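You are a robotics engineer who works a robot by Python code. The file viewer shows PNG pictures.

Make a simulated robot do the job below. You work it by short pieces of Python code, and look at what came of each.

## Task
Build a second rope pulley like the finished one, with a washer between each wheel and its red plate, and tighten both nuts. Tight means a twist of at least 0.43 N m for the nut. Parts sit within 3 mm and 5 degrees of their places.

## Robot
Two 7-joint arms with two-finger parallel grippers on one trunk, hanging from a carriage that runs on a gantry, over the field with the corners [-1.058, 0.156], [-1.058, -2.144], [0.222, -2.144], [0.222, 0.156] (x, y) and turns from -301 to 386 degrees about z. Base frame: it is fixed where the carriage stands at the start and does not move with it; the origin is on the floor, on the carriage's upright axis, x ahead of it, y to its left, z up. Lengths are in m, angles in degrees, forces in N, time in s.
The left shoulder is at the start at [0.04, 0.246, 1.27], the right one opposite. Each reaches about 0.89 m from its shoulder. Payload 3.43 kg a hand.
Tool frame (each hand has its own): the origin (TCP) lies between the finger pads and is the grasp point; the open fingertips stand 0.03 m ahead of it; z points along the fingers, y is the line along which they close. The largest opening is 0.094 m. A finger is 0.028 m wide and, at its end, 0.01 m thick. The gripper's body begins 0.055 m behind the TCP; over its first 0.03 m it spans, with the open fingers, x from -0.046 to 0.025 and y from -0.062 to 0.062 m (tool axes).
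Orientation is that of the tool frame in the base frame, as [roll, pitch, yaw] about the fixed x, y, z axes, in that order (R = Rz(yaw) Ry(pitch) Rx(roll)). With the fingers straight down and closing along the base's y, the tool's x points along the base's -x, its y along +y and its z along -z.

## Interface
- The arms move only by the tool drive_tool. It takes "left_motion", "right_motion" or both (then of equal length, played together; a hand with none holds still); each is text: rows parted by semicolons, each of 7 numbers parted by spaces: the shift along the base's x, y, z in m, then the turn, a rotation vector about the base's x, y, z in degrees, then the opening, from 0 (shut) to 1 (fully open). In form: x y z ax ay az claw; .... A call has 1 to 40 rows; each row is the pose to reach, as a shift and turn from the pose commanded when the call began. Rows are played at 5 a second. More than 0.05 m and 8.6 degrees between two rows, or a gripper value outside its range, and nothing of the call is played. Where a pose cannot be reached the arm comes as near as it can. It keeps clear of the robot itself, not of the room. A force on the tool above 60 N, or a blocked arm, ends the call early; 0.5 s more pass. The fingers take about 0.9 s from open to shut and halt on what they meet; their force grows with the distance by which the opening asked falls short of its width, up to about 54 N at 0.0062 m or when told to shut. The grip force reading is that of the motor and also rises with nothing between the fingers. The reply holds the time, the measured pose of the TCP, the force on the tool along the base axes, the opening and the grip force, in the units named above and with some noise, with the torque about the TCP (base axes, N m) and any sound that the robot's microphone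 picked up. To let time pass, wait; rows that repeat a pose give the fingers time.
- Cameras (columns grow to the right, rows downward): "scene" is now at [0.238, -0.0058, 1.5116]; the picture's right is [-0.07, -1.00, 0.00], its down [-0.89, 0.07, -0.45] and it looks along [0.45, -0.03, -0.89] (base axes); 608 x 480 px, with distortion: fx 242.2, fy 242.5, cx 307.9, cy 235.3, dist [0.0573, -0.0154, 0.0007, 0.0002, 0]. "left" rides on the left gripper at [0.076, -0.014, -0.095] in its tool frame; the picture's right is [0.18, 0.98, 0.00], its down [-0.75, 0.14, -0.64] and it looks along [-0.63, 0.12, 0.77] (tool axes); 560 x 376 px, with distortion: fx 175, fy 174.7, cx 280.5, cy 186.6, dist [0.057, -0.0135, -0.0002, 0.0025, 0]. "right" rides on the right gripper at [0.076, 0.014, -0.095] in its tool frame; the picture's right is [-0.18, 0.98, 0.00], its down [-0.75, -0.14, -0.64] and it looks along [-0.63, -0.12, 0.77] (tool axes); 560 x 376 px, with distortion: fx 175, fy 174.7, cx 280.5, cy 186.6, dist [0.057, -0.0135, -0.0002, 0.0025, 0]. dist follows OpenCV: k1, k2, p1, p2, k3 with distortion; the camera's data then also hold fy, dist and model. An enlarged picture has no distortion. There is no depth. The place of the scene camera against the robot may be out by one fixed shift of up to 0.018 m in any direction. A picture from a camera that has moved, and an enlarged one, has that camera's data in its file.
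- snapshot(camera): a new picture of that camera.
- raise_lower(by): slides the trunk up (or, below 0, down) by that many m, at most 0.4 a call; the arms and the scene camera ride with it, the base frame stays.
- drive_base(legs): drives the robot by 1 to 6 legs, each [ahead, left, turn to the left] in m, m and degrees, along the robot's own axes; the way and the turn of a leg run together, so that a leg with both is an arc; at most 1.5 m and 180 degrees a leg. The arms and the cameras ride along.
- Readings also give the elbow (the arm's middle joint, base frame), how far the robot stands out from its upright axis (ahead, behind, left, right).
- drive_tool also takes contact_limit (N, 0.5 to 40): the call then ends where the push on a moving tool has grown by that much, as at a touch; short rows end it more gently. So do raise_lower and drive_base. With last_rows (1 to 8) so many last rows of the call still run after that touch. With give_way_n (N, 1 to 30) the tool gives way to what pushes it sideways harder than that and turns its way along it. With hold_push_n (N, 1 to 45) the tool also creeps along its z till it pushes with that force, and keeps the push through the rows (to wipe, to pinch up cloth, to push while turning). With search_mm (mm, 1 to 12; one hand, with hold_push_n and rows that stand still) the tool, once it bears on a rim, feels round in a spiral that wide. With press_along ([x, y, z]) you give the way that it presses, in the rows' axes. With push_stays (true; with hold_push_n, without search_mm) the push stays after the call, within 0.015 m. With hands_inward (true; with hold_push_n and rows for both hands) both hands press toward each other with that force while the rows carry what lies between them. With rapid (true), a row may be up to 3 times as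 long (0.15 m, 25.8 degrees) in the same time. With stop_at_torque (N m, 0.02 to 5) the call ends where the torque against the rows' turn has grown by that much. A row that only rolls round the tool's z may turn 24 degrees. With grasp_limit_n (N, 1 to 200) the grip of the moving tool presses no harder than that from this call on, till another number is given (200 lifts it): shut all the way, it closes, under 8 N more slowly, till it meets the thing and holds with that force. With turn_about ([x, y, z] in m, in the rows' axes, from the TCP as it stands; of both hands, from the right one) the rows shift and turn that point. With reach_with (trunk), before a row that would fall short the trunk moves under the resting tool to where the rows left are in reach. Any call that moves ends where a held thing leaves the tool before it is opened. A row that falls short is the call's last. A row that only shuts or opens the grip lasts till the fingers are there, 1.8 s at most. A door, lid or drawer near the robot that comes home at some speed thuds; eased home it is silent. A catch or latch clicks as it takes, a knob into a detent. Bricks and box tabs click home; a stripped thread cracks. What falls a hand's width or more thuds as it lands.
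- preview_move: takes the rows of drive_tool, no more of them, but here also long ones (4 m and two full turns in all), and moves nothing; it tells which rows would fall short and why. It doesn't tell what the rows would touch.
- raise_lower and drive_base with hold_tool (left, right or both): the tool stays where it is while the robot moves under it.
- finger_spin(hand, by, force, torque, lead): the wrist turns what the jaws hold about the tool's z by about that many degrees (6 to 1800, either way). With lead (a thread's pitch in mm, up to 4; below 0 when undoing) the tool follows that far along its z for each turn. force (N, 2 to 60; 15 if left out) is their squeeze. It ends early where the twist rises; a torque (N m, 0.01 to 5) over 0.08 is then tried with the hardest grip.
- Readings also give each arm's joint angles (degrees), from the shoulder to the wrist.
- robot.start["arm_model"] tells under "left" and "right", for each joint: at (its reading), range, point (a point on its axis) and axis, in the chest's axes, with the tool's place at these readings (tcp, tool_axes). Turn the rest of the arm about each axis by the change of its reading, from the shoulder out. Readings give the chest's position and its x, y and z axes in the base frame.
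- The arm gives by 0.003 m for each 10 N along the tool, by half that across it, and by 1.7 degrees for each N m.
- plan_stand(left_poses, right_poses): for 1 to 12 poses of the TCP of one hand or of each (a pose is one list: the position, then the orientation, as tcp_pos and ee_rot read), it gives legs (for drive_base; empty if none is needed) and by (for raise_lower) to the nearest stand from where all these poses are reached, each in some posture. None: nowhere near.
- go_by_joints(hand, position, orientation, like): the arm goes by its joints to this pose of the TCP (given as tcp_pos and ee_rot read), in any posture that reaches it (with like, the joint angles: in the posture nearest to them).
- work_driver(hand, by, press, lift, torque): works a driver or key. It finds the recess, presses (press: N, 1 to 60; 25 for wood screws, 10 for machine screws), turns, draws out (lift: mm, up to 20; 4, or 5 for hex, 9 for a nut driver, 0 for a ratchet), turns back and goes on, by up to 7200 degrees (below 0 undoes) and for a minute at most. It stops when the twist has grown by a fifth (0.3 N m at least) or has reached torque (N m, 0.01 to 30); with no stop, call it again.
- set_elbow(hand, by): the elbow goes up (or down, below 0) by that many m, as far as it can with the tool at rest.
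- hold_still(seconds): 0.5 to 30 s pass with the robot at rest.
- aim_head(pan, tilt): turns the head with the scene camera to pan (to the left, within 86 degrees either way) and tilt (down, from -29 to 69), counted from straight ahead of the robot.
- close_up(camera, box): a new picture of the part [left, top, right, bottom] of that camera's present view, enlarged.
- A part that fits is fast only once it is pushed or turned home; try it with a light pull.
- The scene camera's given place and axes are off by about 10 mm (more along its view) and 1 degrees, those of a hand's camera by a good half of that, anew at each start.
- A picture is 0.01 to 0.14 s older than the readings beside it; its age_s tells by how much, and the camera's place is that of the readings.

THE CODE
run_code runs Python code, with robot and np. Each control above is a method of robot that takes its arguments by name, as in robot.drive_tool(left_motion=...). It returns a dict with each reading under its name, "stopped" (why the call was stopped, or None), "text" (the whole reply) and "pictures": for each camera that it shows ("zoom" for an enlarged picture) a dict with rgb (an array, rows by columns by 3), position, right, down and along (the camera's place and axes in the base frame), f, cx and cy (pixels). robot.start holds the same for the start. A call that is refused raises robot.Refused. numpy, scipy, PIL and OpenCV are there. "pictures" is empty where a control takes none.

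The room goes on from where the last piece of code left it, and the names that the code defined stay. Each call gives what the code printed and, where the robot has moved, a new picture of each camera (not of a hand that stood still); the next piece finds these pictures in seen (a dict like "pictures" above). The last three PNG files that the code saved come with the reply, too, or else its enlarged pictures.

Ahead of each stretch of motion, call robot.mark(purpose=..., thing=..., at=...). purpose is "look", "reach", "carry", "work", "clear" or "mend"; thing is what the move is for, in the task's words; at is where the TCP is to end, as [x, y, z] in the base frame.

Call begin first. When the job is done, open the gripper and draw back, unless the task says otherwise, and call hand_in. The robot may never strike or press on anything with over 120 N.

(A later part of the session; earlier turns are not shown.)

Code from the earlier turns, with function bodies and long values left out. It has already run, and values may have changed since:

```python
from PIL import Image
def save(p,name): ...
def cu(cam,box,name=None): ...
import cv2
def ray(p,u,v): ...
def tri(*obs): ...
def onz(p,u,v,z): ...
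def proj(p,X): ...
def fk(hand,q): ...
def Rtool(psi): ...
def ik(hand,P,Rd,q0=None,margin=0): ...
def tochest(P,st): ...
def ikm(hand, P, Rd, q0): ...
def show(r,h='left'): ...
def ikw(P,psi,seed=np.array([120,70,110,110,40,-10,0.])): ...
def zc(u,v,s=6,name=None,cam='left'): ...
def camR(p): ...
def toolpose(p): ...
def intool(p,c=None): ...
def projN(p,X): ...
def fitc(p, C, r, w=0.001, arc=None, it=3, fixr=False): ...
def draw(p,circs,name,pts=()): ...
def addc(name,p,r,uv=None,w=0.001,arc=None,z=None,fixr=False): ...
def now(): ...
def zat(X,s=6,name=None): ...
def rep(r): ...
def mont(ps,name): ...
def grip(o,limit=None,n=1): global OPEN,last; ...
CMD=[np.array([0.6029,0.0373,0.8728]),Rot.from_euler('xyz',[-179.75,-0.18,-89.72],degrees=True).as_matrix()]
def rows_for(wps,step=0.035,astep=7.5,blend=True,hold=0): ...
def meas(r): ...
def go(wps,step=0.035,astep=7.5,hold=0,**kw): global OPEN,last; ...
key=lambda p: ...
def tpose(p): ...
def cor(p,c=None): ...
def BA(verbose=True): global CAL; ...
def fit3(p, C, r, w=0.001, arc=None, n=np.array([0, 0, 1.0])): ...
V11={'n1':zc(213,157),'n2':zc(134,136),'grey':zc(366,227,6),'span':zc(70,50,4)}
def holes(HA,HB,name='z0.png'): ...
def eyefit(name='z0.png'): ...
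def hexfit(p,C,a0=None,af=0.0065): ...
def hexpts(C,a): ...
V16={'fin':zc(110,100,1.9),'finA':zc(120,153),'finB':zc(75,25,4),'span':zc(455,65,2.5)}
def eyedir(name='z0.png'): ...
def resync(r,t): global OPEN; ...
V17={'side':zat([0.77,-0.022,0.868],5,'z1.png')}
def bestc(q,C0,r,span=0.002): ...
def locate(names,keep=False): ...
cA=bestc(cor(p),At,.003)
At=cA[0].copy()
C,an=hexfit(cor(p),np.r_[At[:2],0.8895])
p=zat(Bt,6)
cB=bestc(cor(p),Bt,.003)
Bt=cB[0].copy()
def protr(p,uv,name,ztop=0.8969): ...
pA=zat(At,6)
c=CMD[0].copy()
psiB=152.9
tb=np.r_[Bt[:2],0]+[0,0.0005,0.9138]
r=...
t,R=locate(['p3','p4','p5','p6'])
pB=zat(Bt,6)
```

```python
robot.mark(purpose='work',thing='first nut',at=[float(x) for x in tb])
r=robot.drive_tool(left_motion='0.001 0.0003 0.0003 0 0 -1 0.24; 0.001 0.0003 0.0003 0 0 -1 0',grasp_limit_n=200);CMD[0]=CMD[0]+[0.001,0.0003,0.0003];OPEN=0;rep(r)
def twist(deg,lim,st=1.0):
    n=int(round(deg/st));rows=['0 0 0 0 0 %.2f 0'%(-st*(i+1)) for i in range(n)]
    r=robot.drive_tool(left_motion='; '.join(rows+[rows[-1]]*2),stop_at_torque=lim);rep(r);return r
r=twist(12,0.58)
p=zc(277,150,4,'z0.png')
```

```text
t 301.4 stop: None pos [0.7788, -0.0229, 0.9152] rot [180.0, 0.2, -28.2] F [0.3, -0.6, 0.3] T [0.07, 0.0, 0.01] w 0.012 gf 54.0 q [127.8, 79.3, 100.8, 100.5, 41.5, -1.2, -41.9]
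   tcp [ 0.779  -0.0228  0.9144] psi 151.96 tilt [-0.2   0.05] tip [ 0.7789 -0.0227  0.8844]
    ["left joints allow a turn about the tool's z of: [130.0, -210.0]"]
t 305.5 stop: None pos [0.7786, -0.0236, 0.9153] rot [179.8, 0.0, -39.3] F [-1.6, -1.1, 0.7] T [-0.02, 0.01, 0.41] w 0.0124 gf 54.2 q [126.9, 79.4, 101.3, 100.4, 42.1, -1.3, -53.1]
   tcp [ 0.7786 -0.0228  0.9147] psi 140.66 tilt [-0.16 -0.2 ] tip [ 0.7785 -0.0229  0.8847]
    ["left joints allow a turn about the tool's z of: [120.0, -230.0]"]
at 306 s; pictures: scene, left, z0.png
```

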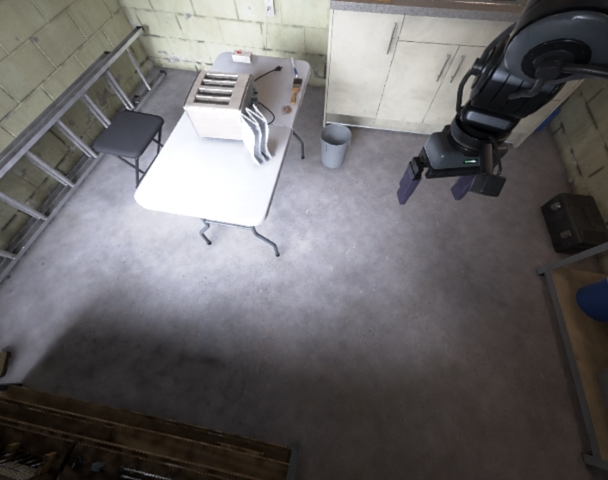

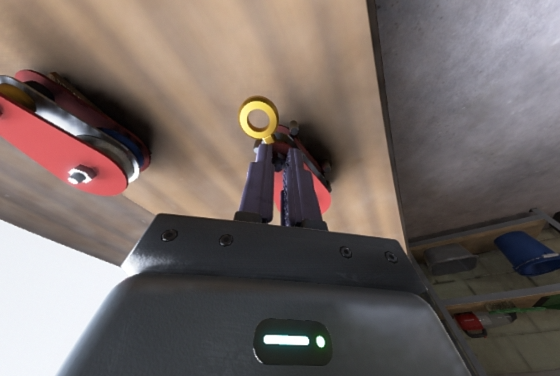

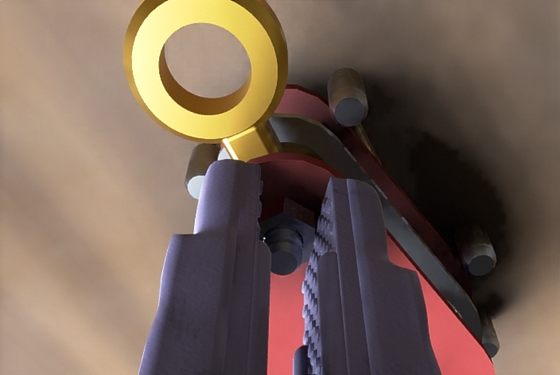

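```python
def state():
    global Bt
    t,R=locate(['p1','p4','p5','p6'])
    p=zat(Bt,6);cB=bestc(cor(p),Bt,.003);print('bolt',cB)
    if cB[2]>0.6: Bt=cB[0].copy()
    C,an=hexfit(cor(p),np.r_[Bt[:2],0.8897]);print('hex',C,an);draw(cor(p),[(Bt,.003)],'z0.png',hexpts(C,an))
    eyedir('z1.png');return t,R
t,R=state()
r=twist(8,0.2)
t,R=state()
```

```text
located by ['p5', 'p6'] res 0.4 tcp [ 0.7787 -0.0236  0.9148] minus cmd [-0.5555 -1.1428  0.6692]
bolt (array([ 0.7783, -0.0233,  0.8969]), np.float64(0.00294234997146354), 0.7666666666666667)
hex [ 0.7782 -0.0232  0.8897] 5.659027493969369
ring [ 0.8126 -0.0254  0.8766] 8.92 1.0 dir -3.48
t 307.6 stop: None pos [0.7801, -0.0232, 0.9154] rot [179.9, 0.1, -47.5] F [-0.7, -2.8, 1.7] T [-0.06, 0.03, 0.35] w 0.0131 gf 54.0 q [126.3, 79.2, 101.9, 100.5, 41.9, -1.3, -61.2]
   tcp [ 0.7793 -0.0231  0.9151] psi 132.46 tilt [-0.14 -0.04] tip [ 0.7792 -0.0231  0.8851]
    ["left joints allow a turn about the tool's z of: [110.0, -230.0]"]
located by ['p5'] res 0.3 tcp [ 0.7792 -0.0243  0.915 ] minus cmd [-0.0445 -1.806   0.9466]
bolt (array([ 0.7782, -0.0232,  0.8969]), np.float64(0.002953398444643838), 0.7555555555555555)
hex [ 0.7784 -0.0234  0.8897] 55.093822279428984
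ring [ 0.8126 -0.0252  0.8766] 8.94 1.0 dir -3.32
at 308 s; pictures: scene, left, z0.png, z1.png
```

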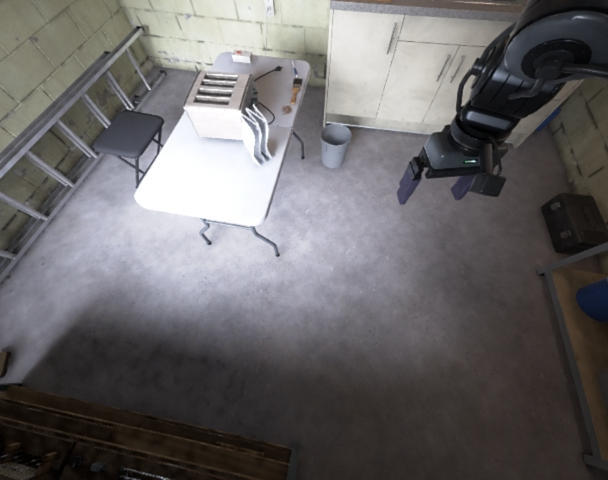

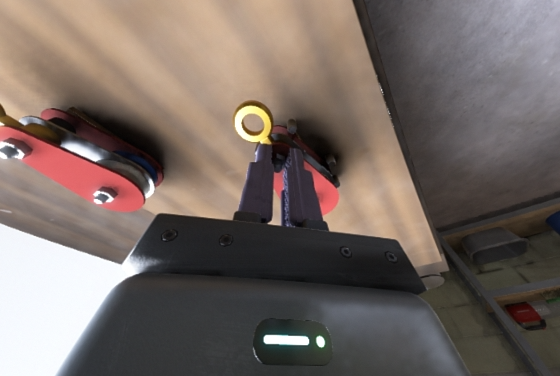

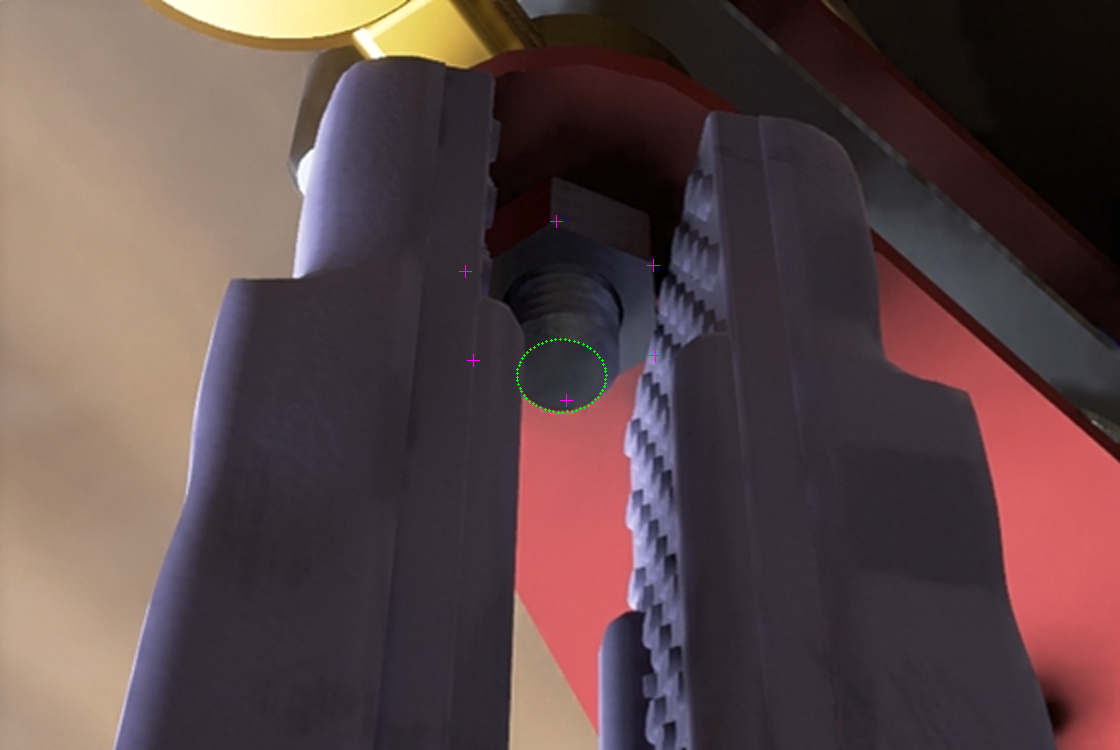

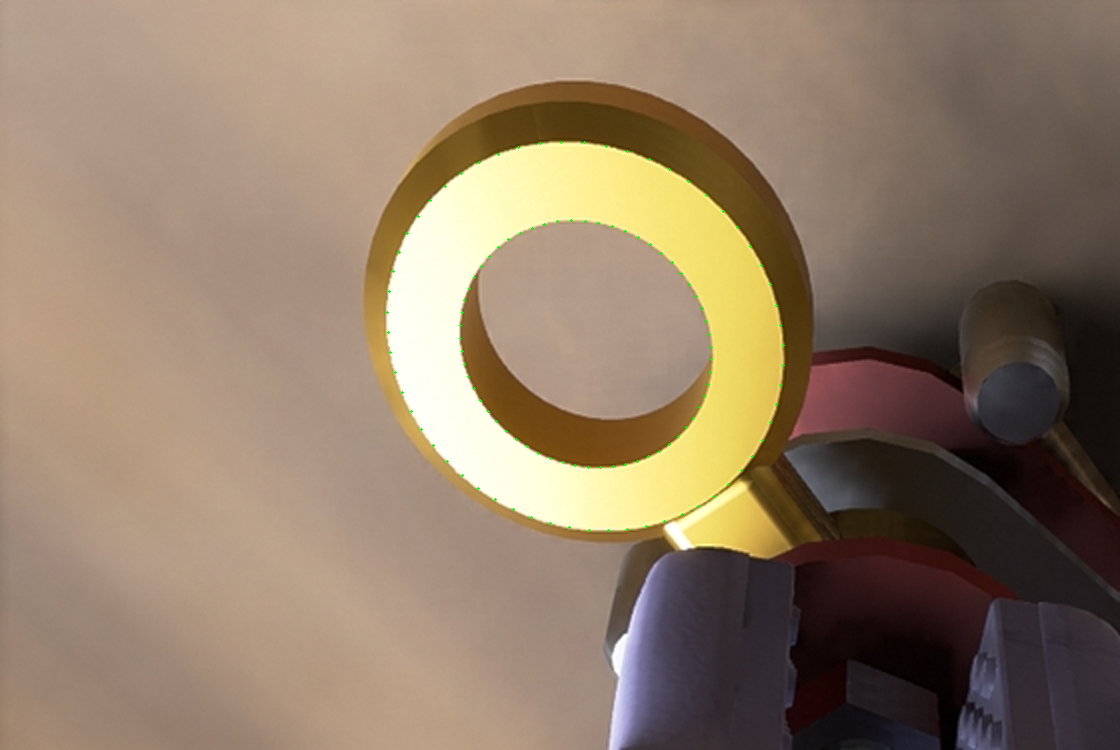

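```python
mont([V11['span'],V16['span'],V17['span'],V17['ring']],'z0.png')
for z in (0.846,0.85,0.854):
    print(z,onz(cor(V17['ring']),280,188,z))
```

```text
0.846 [ 0.9132 -0.0645  0.846 ]
0.85 [ 0.9161 -0.063   0.85  ]
0.854 [ 0.919  -0.0615  0.854 ]
at 308 s; pictures: z0.png
```

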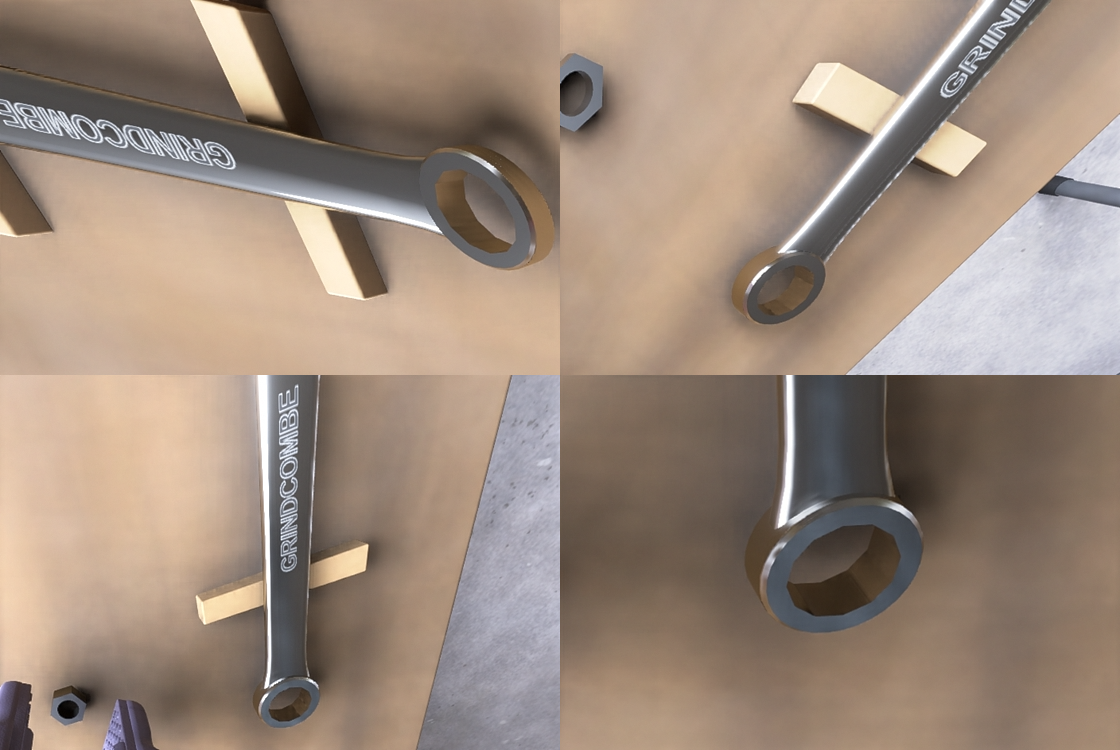

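```python
SR=tri((cor(V11['span']),478,209),(cor(V16['span']),225,287),(cor(V17['ring']),283,193));print('ring',SR)
SG=tri((cor(V11['span']),226,157),(cor(V16['span']),393,86),(cor(V17['span']),289,189));print('G',SG)
SE=onz(cor(V17['span']),289,17,SG[0][2]);print('E',SE)
print('rest1',[onz(cor(V11['span']),u,v,0.846) for u,v in [(328,296),(364,300)]],'rest2',onz(cor(V11['span']),14,236,0.846))
resync(r,t);OPEN=0;c=CMD[0].copy()
robot.mark(purpose='clear',thing='first nut',at=[c[0],c[1],0.945])
r=grip(0.28)
t,R=locate(['p1','p4','p5','p6']);resync(r,t)
pB=zat(Bt,6);protr(pB,projN(cor(pB),Bt),'z1.png')
P=np.array([0.992,SE[1],0.90])
wp=[([c[0],c[1],0.945],133,0.28,0.015),([0.83,-0.035,0.945],145,0.3),([P[0],P[1],0.925],178,0.36),(P,180,0.36,0.012)]
print(robot.preview_move(left_motion=rows_for(wp+[(P-[0,0,0.03],180,0.3)]))['text'])
```

```text
ring (array([ 0.917 , -0.0626,  0.8517]), [0.2, 0.6, 0.5])
G (array([ 0.9653, -0.0631,  0.8507]), [0.4, 0.4, 0.0])
E [ 1.0043 -0.0632  0.8507]
rest1 [array([ 0.9616, -0.0373,  0.846 ]), array([ 0.9537, -0.0378,  0.846 ])] rest2 [ 1.024 -0.038  0.846]
t 308.4 stop: None pos [0.7784, -0.0231, 0.9155] rot [179.9, 0.1, -48.1] F [-0.6, 0.1, -0.1] T [0.0, -0.01, -0.01] w 0.0264 gf 0.0 q [126.3, 79.3, 101.9, 100.4, 42.0, -1.3, -61.8]
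   tcp [ 0.7786 -0.0223  0.9151] psi 132.02 tilt [-0.12  0.08] tip [ 0.7785 -0.0223  0.8851]
    ["left joints allow a turn about the tool's z of: [110.0, -230.0]"]
located by ['p5', 'p6'] res 1.0 tcp [ 0.779  -0.0231  0.9151] minus cmd [-0.233   0.709   0.4614]
z1.png [ 0.7783 -0.0233  0.8969] 2.99 0.9555555555555556 [(np.float64(7.37), np.float64(0.08), np.float64(57.0)), (np.float64(7.3), np.float64(0.07), np.float64(57.8)), (np.float64(5.72), np.float64(0.18), np.float64(50.4))]
every row is in reach
at 308 s; pictures: scene, left, z1.png
```

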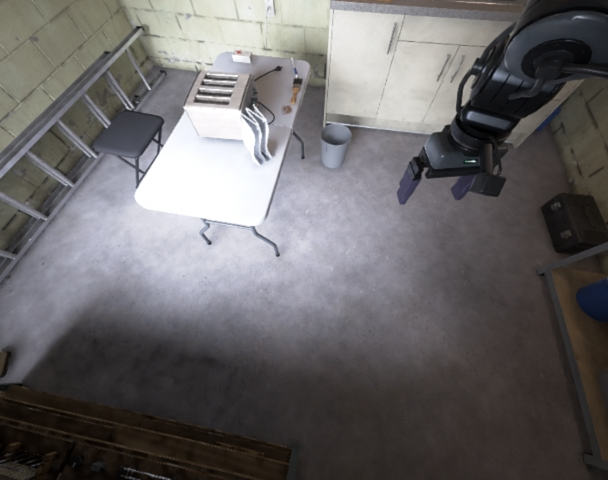

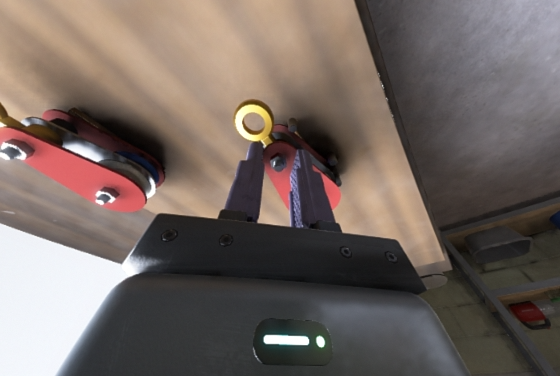

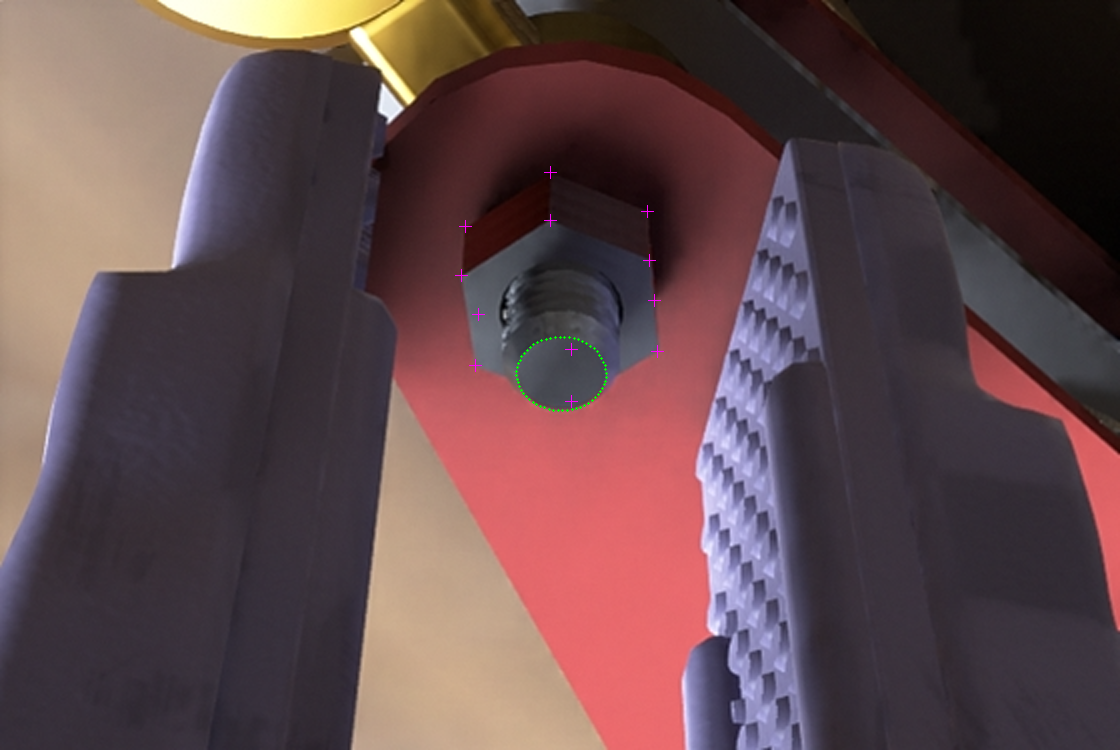

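```python
robot.mark(purpose='reach',thing='spanner',at=[P[0],P[1],0.871])
r=go(wp)
t,R=meas(r);print(t)
V18={'jaw':zat([1.065,-0.063,0.851],5,'z0.png'),'h':zat([0.995,-0.063,0.851],3,'z1.png'),'ring':zat(SR[0],6,'z2.png')}
print(projN(cor(V18['h']),SG[0]),projN(cor(V18['h']),SE),projN(cor(V18['ring']),SR[0]))
```

```text
t 311.5 stop: None pos [0.9929, -0.0639, 0.8993] rot [-180.0, -0.1, 0.3] F [0.2, -0.5, 0.6] T [0.01, 0.0, 0.0] w 0.032 gf 0.2 q [137.9, 87.4, 111.8, 58.6, 23.9, 31.1, -1.1]
   tcp [ 0.9919 -0.0625  0.8998] psi 180.21 tilt [0.08 0.03] tip [ 0.9919 -0.0625  0.8698]
    ["left joints allow a turn about the tool's z of: [170.0, -170.0]"]
[ 0.9924 -0.0632  0.8995]
[265.0613 262.2154] [287.2608 156.901 ] [279.4841 188.0656]
at 311 s; pictures: scene, left, z0.png, z1.png, z2.png
```

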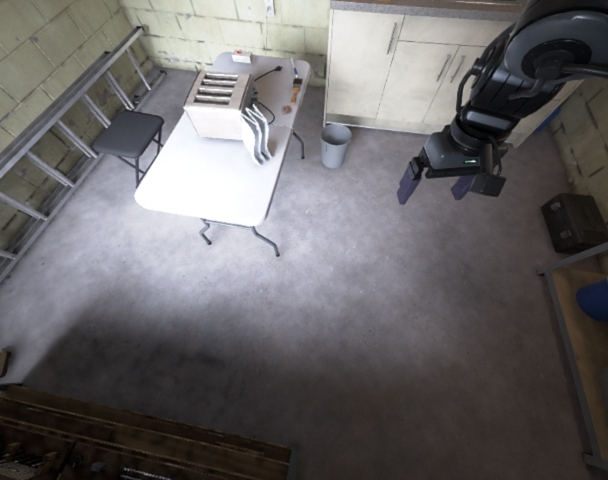

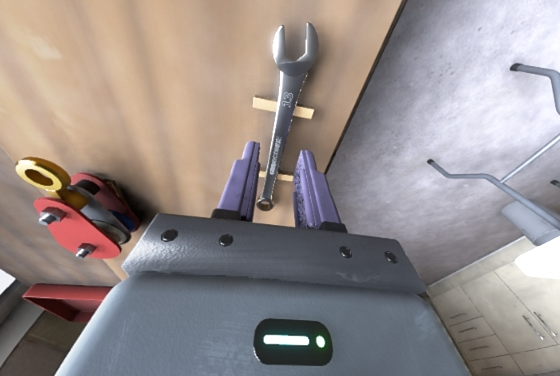

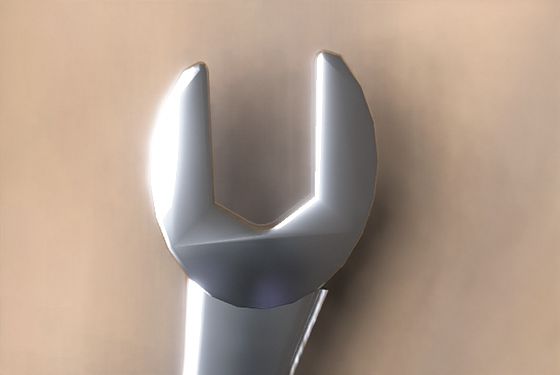

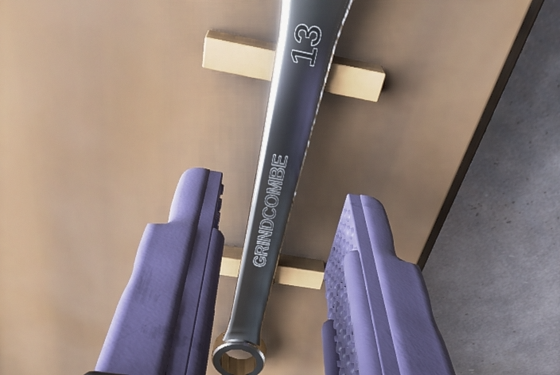

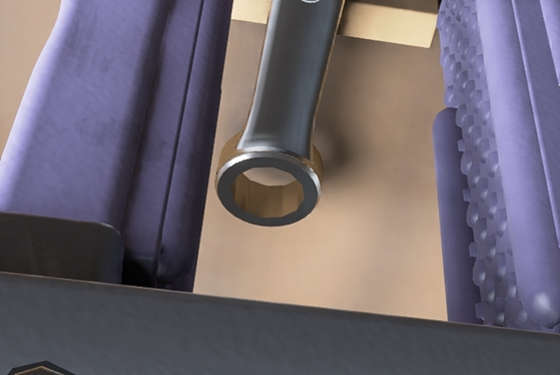

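```python
def rect(q,x0,x1,y0,y1,z,res=0.00005,name=None,grid=0.005,pts=()):
    xs=np.arange(x0,x1,res);ys=np.arange(y0,y1,res)
    X=np.stack(list(np.meshgrid(xs,ys))+[np.full((len(ys),len(xs)),z)],-1);uv=projN(q,X).astype(np.float32)
    im=cv2.remap(q['rgb'],uv[...,0],uv[...,1],cv2.INTER_CUBIC)
    if name:
        o=im.copy()
        for x in np.arange(np.ceil(x0/grid),x1/grid):
            u=int((x*grid-x0)/res);cv2.putText(o,'%g'%round(x*grid*1000,1),(u,12),0,0.4,(0,255,0))
            for y in np.arange(np.ceil(y0/grid),y1/grid):
                v=int((y*grid-y0)/res);cv2.circle(o,(u,v),1,(0,255,0),-1);cv2.putText(o,'%g'%round(y*grid*1000,1),(0,v),0,0.4,(0,255,0))
        for P_ in pts: cv2.drawMarker(o,(int((P_[0]-x0)/res),int((P_[1]-y0)/res)),(255,0,255),cv2.MARKER_CROSS,12,1)
        Image.fromarray(o).save(name)
    return im
zt=0.8998-0.8500
rect(intool(V18['jaw']),0.052,0.094,-0.022,0.018,zt,name='z0.png');rect(intool(V18['h']),-0.045,0.045,-0.02,0.02,zt+0.001,res=0.0001,name='z1.png');
```

```text
at 311 s; pictures: z0.png, z1.png
```

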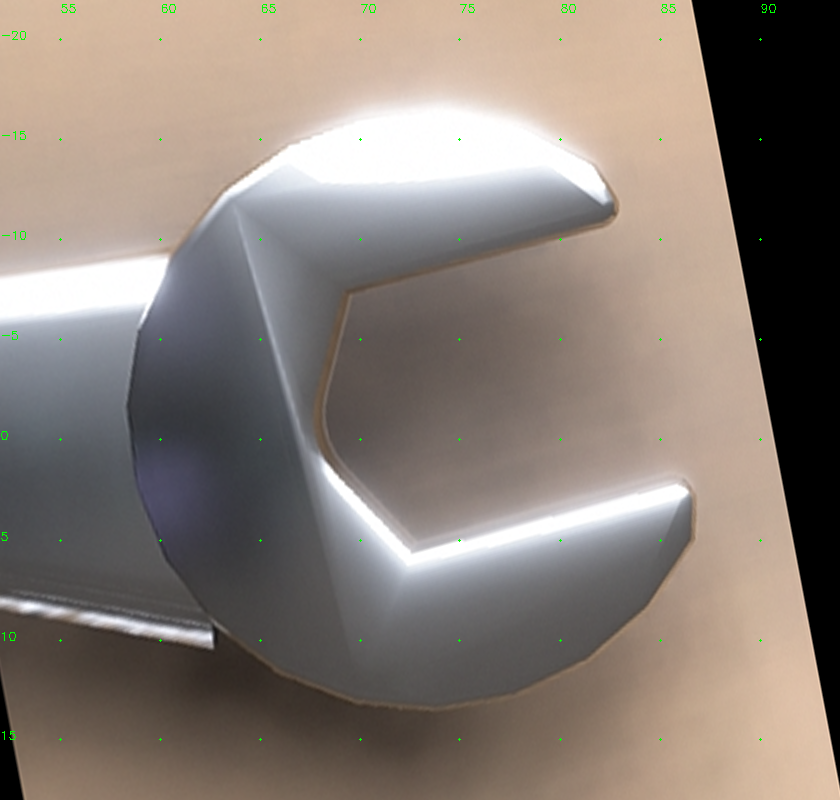

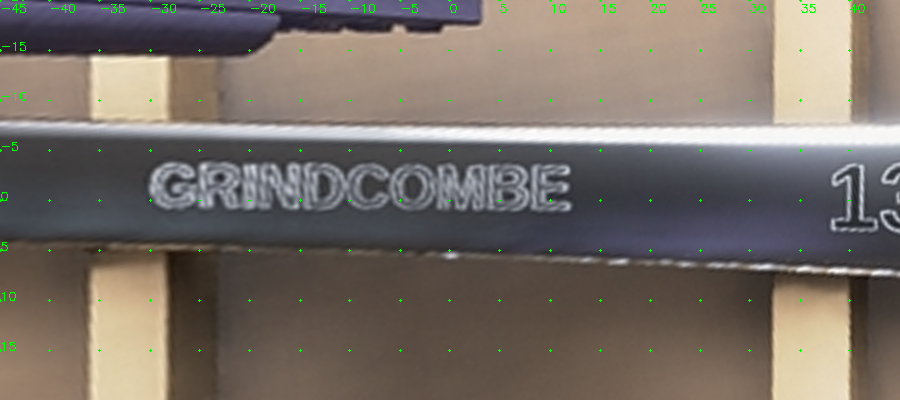

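```python
c=CMD[0].copy()+[0.001,0.001,0];SPPOS=np.array([c[0],c[1],0.8705])
r=go([([c[0],c[1],0.885],179.1,0.28),(SPPOS,179.1,0.26)],step=0.008)
p0=zc(296,60,5)
r=grip(0,200)
V19={'jaw':zc(296,60,5),'h':zc(283,130,3,'z2.png')}
zt=0.0205
rect(intool(p0),0.052,0.094,-0.022,0.018,zt,name='z0.png');rect(intool(V19['jaw']),0.052,0.094,-0.022,0.018,zt,name='z1.png');
```

```text
t 313.0 stop: None pos [0.9928, -0.0614, 0.8701] rot [179.9, -0.1, -0.8] F [0.2, 0.8, 0.5] T [0.01, 0.03, -0.06] w 0.0253 gf 0.1 q [141.7, 92.9, 115.5, 53.4, 15.6, 33.3, -8.7]
   tcp [ 0.9923 -0.0615  0.8697] psi 179.13 tilt [ 0.   -0.04] tip [ 0.9923 -0.0615  0.8397]
    ["left joints allow a turn about the tool's z of: [160.0, -180.0]"]
t 314.0 stop: None pos [0.9928, -0.0614, 0.87] rot [179.9, -0.2, -0.8] F [0.2, 0.3, -0.6] T [0.0, 0.01, -0.02] w 0.0132 gf 54.6 q [141.7, 92.9, 115.5, 53.4, 15.6, 33.3, -8.7]
   tcp [ 0.9923 -0.0615  0.8697] psi 179.14 tilt [ 0.01 -0.04] tip [ 0.9923 -0.0615  0.8397]
    ["left joints allow a turn about the tool's z of: [160.0, -180.0]"]
at 314 s; pictures: scene, left, z2.png, z0.png, z1.png
```

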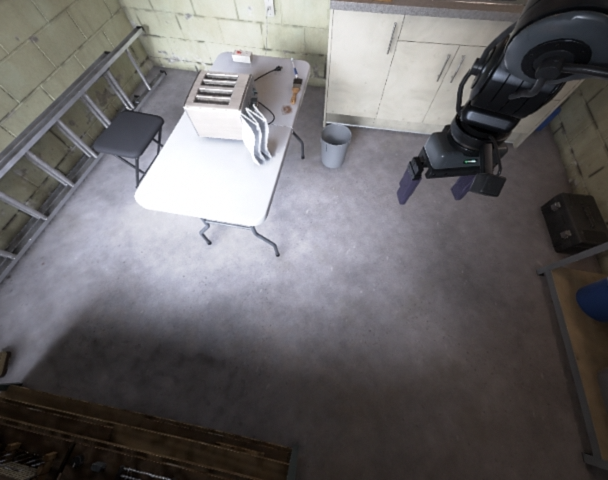

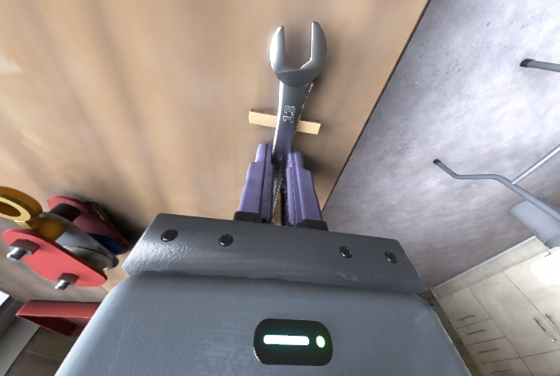

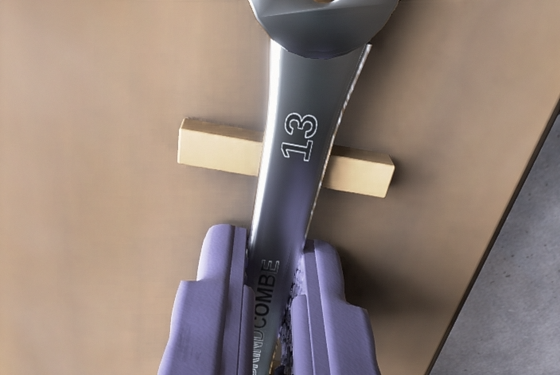

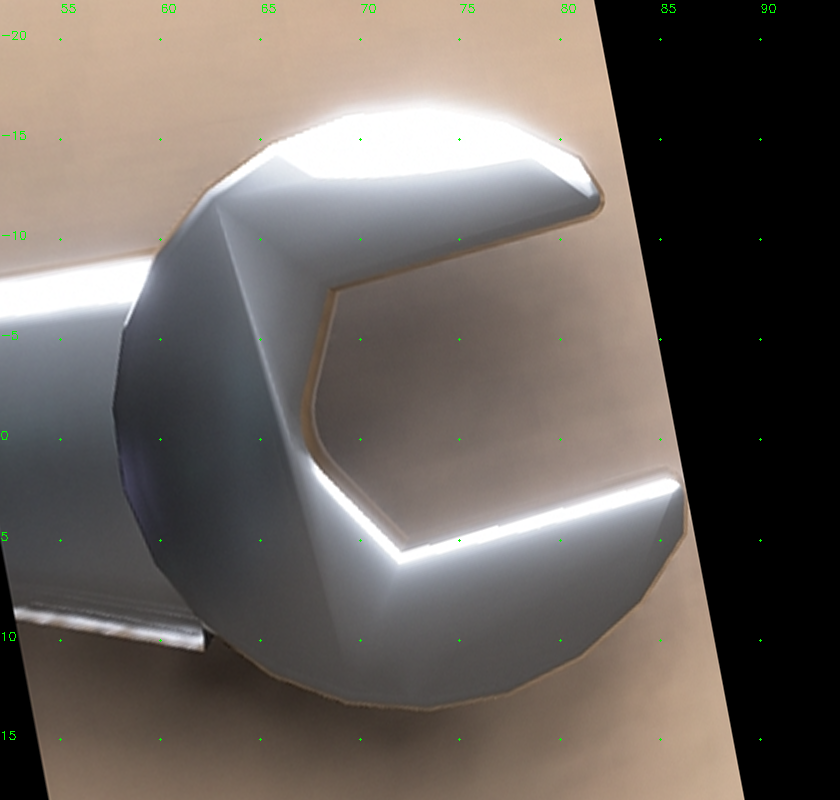

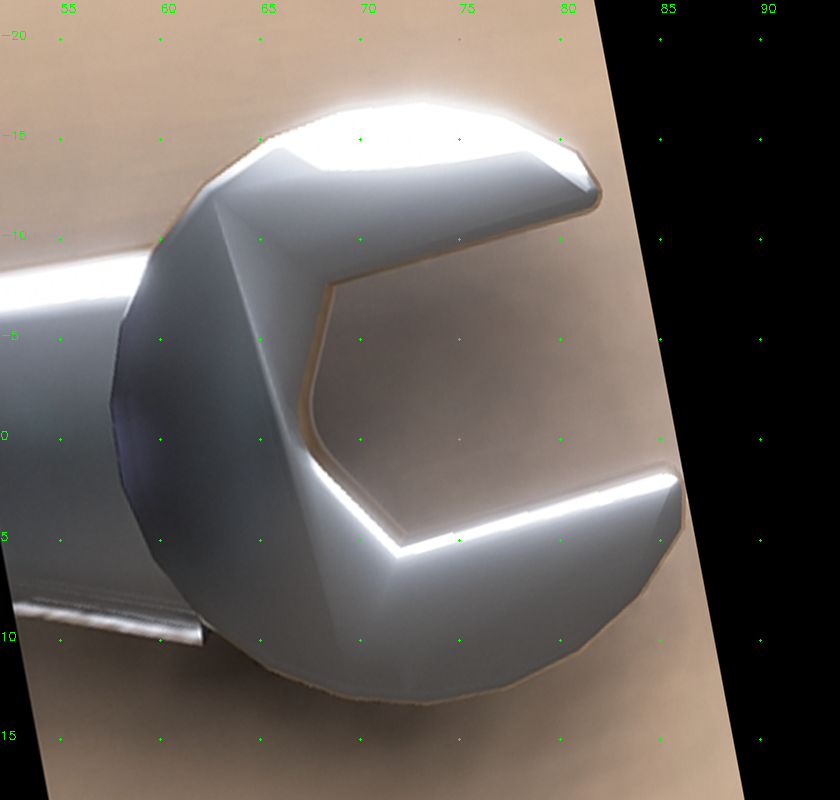

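```python
JC=np.array([0.0754,-0.0027,0.0]);JA=16.0
def jdir(psi): a=np.radians(psi-180+JA);return np.array([np.cos(a),np.sin(a),0])
def tcp_for(N,psi,back,z): P=np.r_[N[:2],0]-Rtool(psi)@JC-back*jdir(psi);P[2]=z;return P
c=CMD[0].copy();psiS=131.5
P=tcp_for(Bt,psiS,0.016,0.9175)+[0,0.0005,0]
robot.mark(purpose='carry',thing='spanner',at=[float(x) for x in tcp_for(Bt,psiS,0,0.909)])
wp=[([c[0],c[1],0.915],179.1,0,0.015),([0.90,-0.035,0.955],165,0),([P[0],P[1],0.955],psiS,0),(P,psiS,0,0.01)]
print(robot.preview_move(left_motion=rows_for(wp))['text'])
r=go(wp)
def jawview(N,ztop,name='z0.png'):
    t,R=locate(['p1','p2','p3','p4','p5','p6'])
    p=zc(298,42,4);q=intool(p)
    h=R.T@(np.r_[N[:2],0.8969]-t);b,rr,g=bestc(q,h,.003,.003)
    C,an=hexfit(q,np.r_[b[:2],h[2]+0.8969-ztop])
    d=np.array([np.cos(np.radians(-JA)),np.sin(np.radians(-JA))]);n=np.array([-d[1],d[0]])
    e=C[:2]-JC[:2];da=(an-(90-JA)+30)%60-30
    print('bolt',b,round(rr*1000,2),g,'nut',C,'ahead %.2f side(+ytool) %.2f angle(tool) %.1f'%(e@d*1000,e@n*1000,da),'world',t+R@C)
    rect(q,0.052,0.104,-0.024,0.018,0.0205,name=name,pts=[JC])
    draw(q,[(b,.003)],'z1.png',hexpts(C,an))
    return t,R,e@d,e@n,da
t,R,ea,es,da=jawview(Bt,0.8896)
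```

```text
every row is in reach
t 318.0 stop: None pos [0.7122, 0.0392, 0.9173] rot [-179.9, 0.0, -48.3] F [-0.1, 0.0, 0.4] T [0.02, 0.0, 0.0] w 0.0132 gf 53.3 q [123.9, 88.5, 95.3, 100.2, 51.0, -5.7, -70.4]
   tcp [0.7127 0.0392 0.9185] psi 131.67 tilt [-0.11  0.08] tip [0.7126 0.0393 0.8885]
    ["left joints allow a turn about the tool's z of: [100.0, -240.0]"]
located by ['p4'] res 0.1 tcp [0.7124 0.0391 0.9185] minus cmd [-0.2805 -1.4729  0.9568]
bolt [ 0.0906 -0.0076  0.0213] 3.02 1.0 nut [ 0.0904 -0.0076  0.0286] ahead 15.78 side(+ytool) -0.53 angle(tool) -0.9 world [ 0.7781 -0.0234  0.8896]
at 318 s; pictures: scene, left, z0.png, z1.png
```

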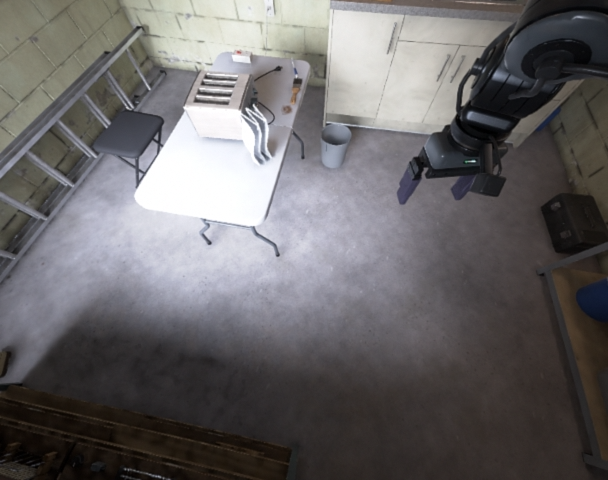

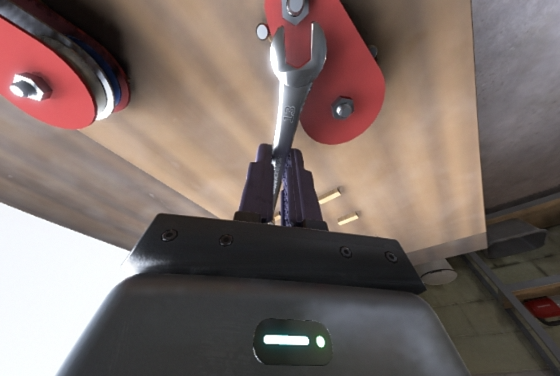

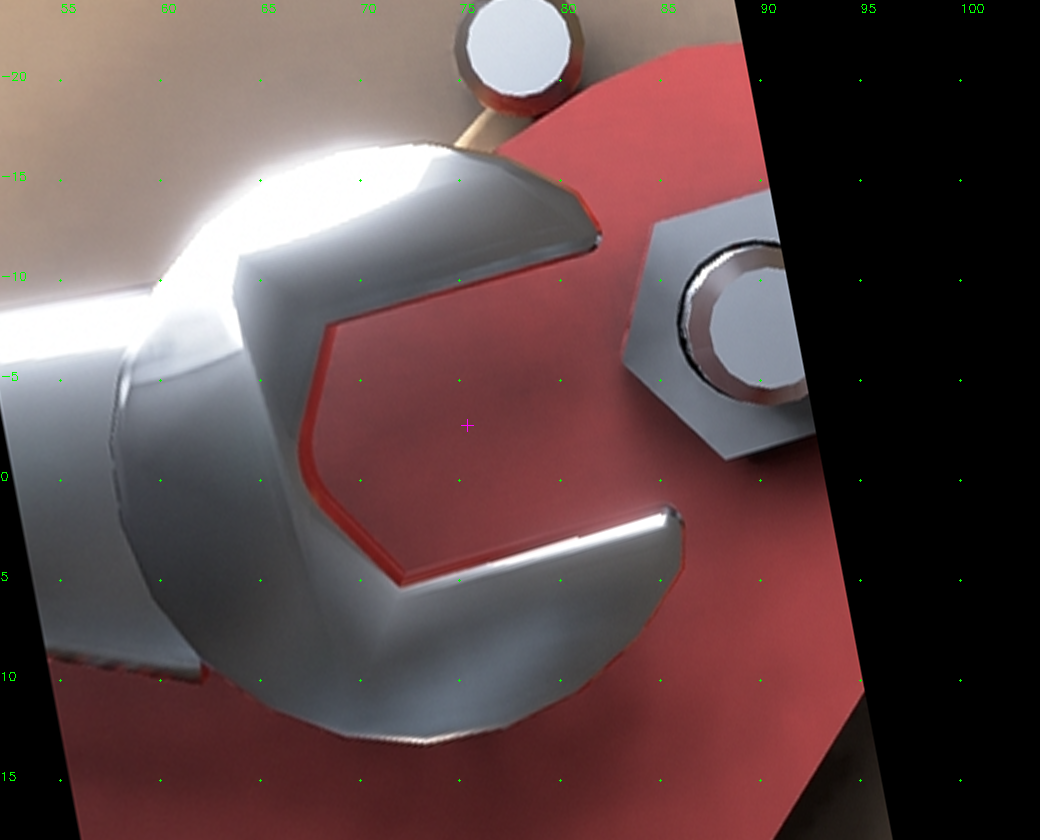

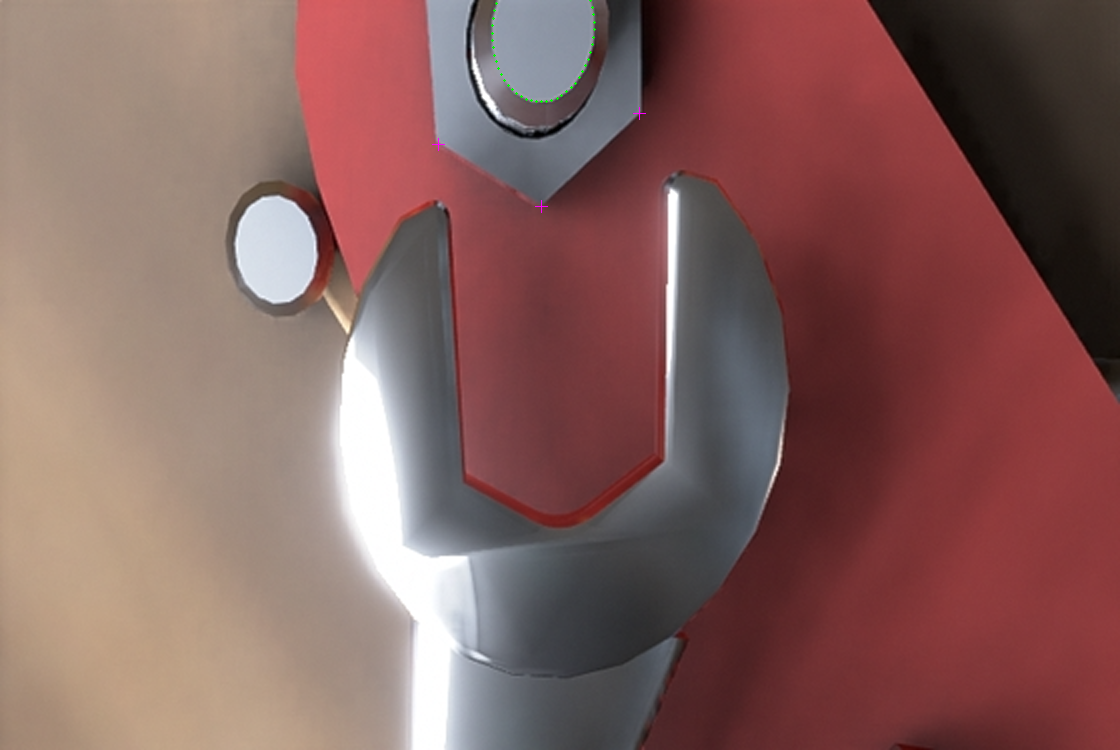

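```python
def sdir(psi): return Rtool(psi)@np.array([np.sin(np.radians(JA)),np.cos(np.radians(JA)),0])
c=CMD[0]+es*sdir(psiS)+0.001*jdir(psiS);c[2]=0.9088
r=go([(c,psiS,0,0.003)],contact_limit=4)
t,R,ea,es,da=jawview(Bt,0.8896,'z2.png')
if not r['stopped'] and abs(es)<0.001:
    c=CMD[0]+es*sdir(psiS)
    r=go([(c+0.001*jdir(psiS),psiS,0,0.0015),(c+ea*jdir(psiS),psiS,0,0.002)],contact_limit=6)
    t,R,ea,es,da=jawview(Bt,0.8896)
```

```text
t 319.2 stop: None pos [0.7154, 0.0407, 0.9096] rot [-179.9, -0.1, -48.3] F [-0.3, 1.3, -1.7] T [-0.01, -0.01, -0.03] w 0.0132 gf 54.5 q [124.6, 89.3, 96.0, 98.9, 49.7, -5.5, -69.9]
   tcp [0.7141 0.0405 0.9092] psi 131.67 tilt [0.05 0.  ] tip [0.7142 0.0405 0.8792]
    ["left joints allow a turn about the tool's z of: [100.0, -240.0]"]
located by ['p4'] res 0.2 tcp [0.7146 0.0393 0.9091] minus cmd [ 0.7511 -1.1117  0.3075]
bolt [ 0.0891 -0.0058  0.0123] 3.0 0.984375 nut [ 0.089  -0.0058  0.0196] ahead 13.92 side(+ytool) 0.76 angle(tool) -0.7 world [ 0.7781 -0.0233  0.8896]
t 321.6 stop: None pos [0.7253, 0.0324, 0.9088] rot [-179.9, 0.0, -48.4] F [-0.5, 0.6, -1.2] T [0.01, -0.02, 0.04] w 0.0132 gf 54.1 q [125.1, 87.9, 96.5, 99.0, 48.5, -4.8, -68.7]
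   tcp [0.7259 0.033  0.909 ] psi 131.56 tilt [-0.05  0.14] tip [0.7258 0.033  0.879 ]
    ["left joints allow a turn about the tool's z of: [100.0, -240.0]"]
located by ['p4'] res 0.3 tcp [0.7255 0.0316 0.9089] minus cmd [ 0.2823 -0.7233  0.0723]
bolt [ 0.0762 -0.0031  0.0118] 2.98 0.9777777777777777 nut [ 0.0763 -0.003   0.0191] ahead 0.91 side(+ytool) -0.09 angle(tool) -0.6 world [ 0.7783 -0.0234  0.8896]
at 322 s; pictures: scene, left, z2.png, z0.png, z1.png
```

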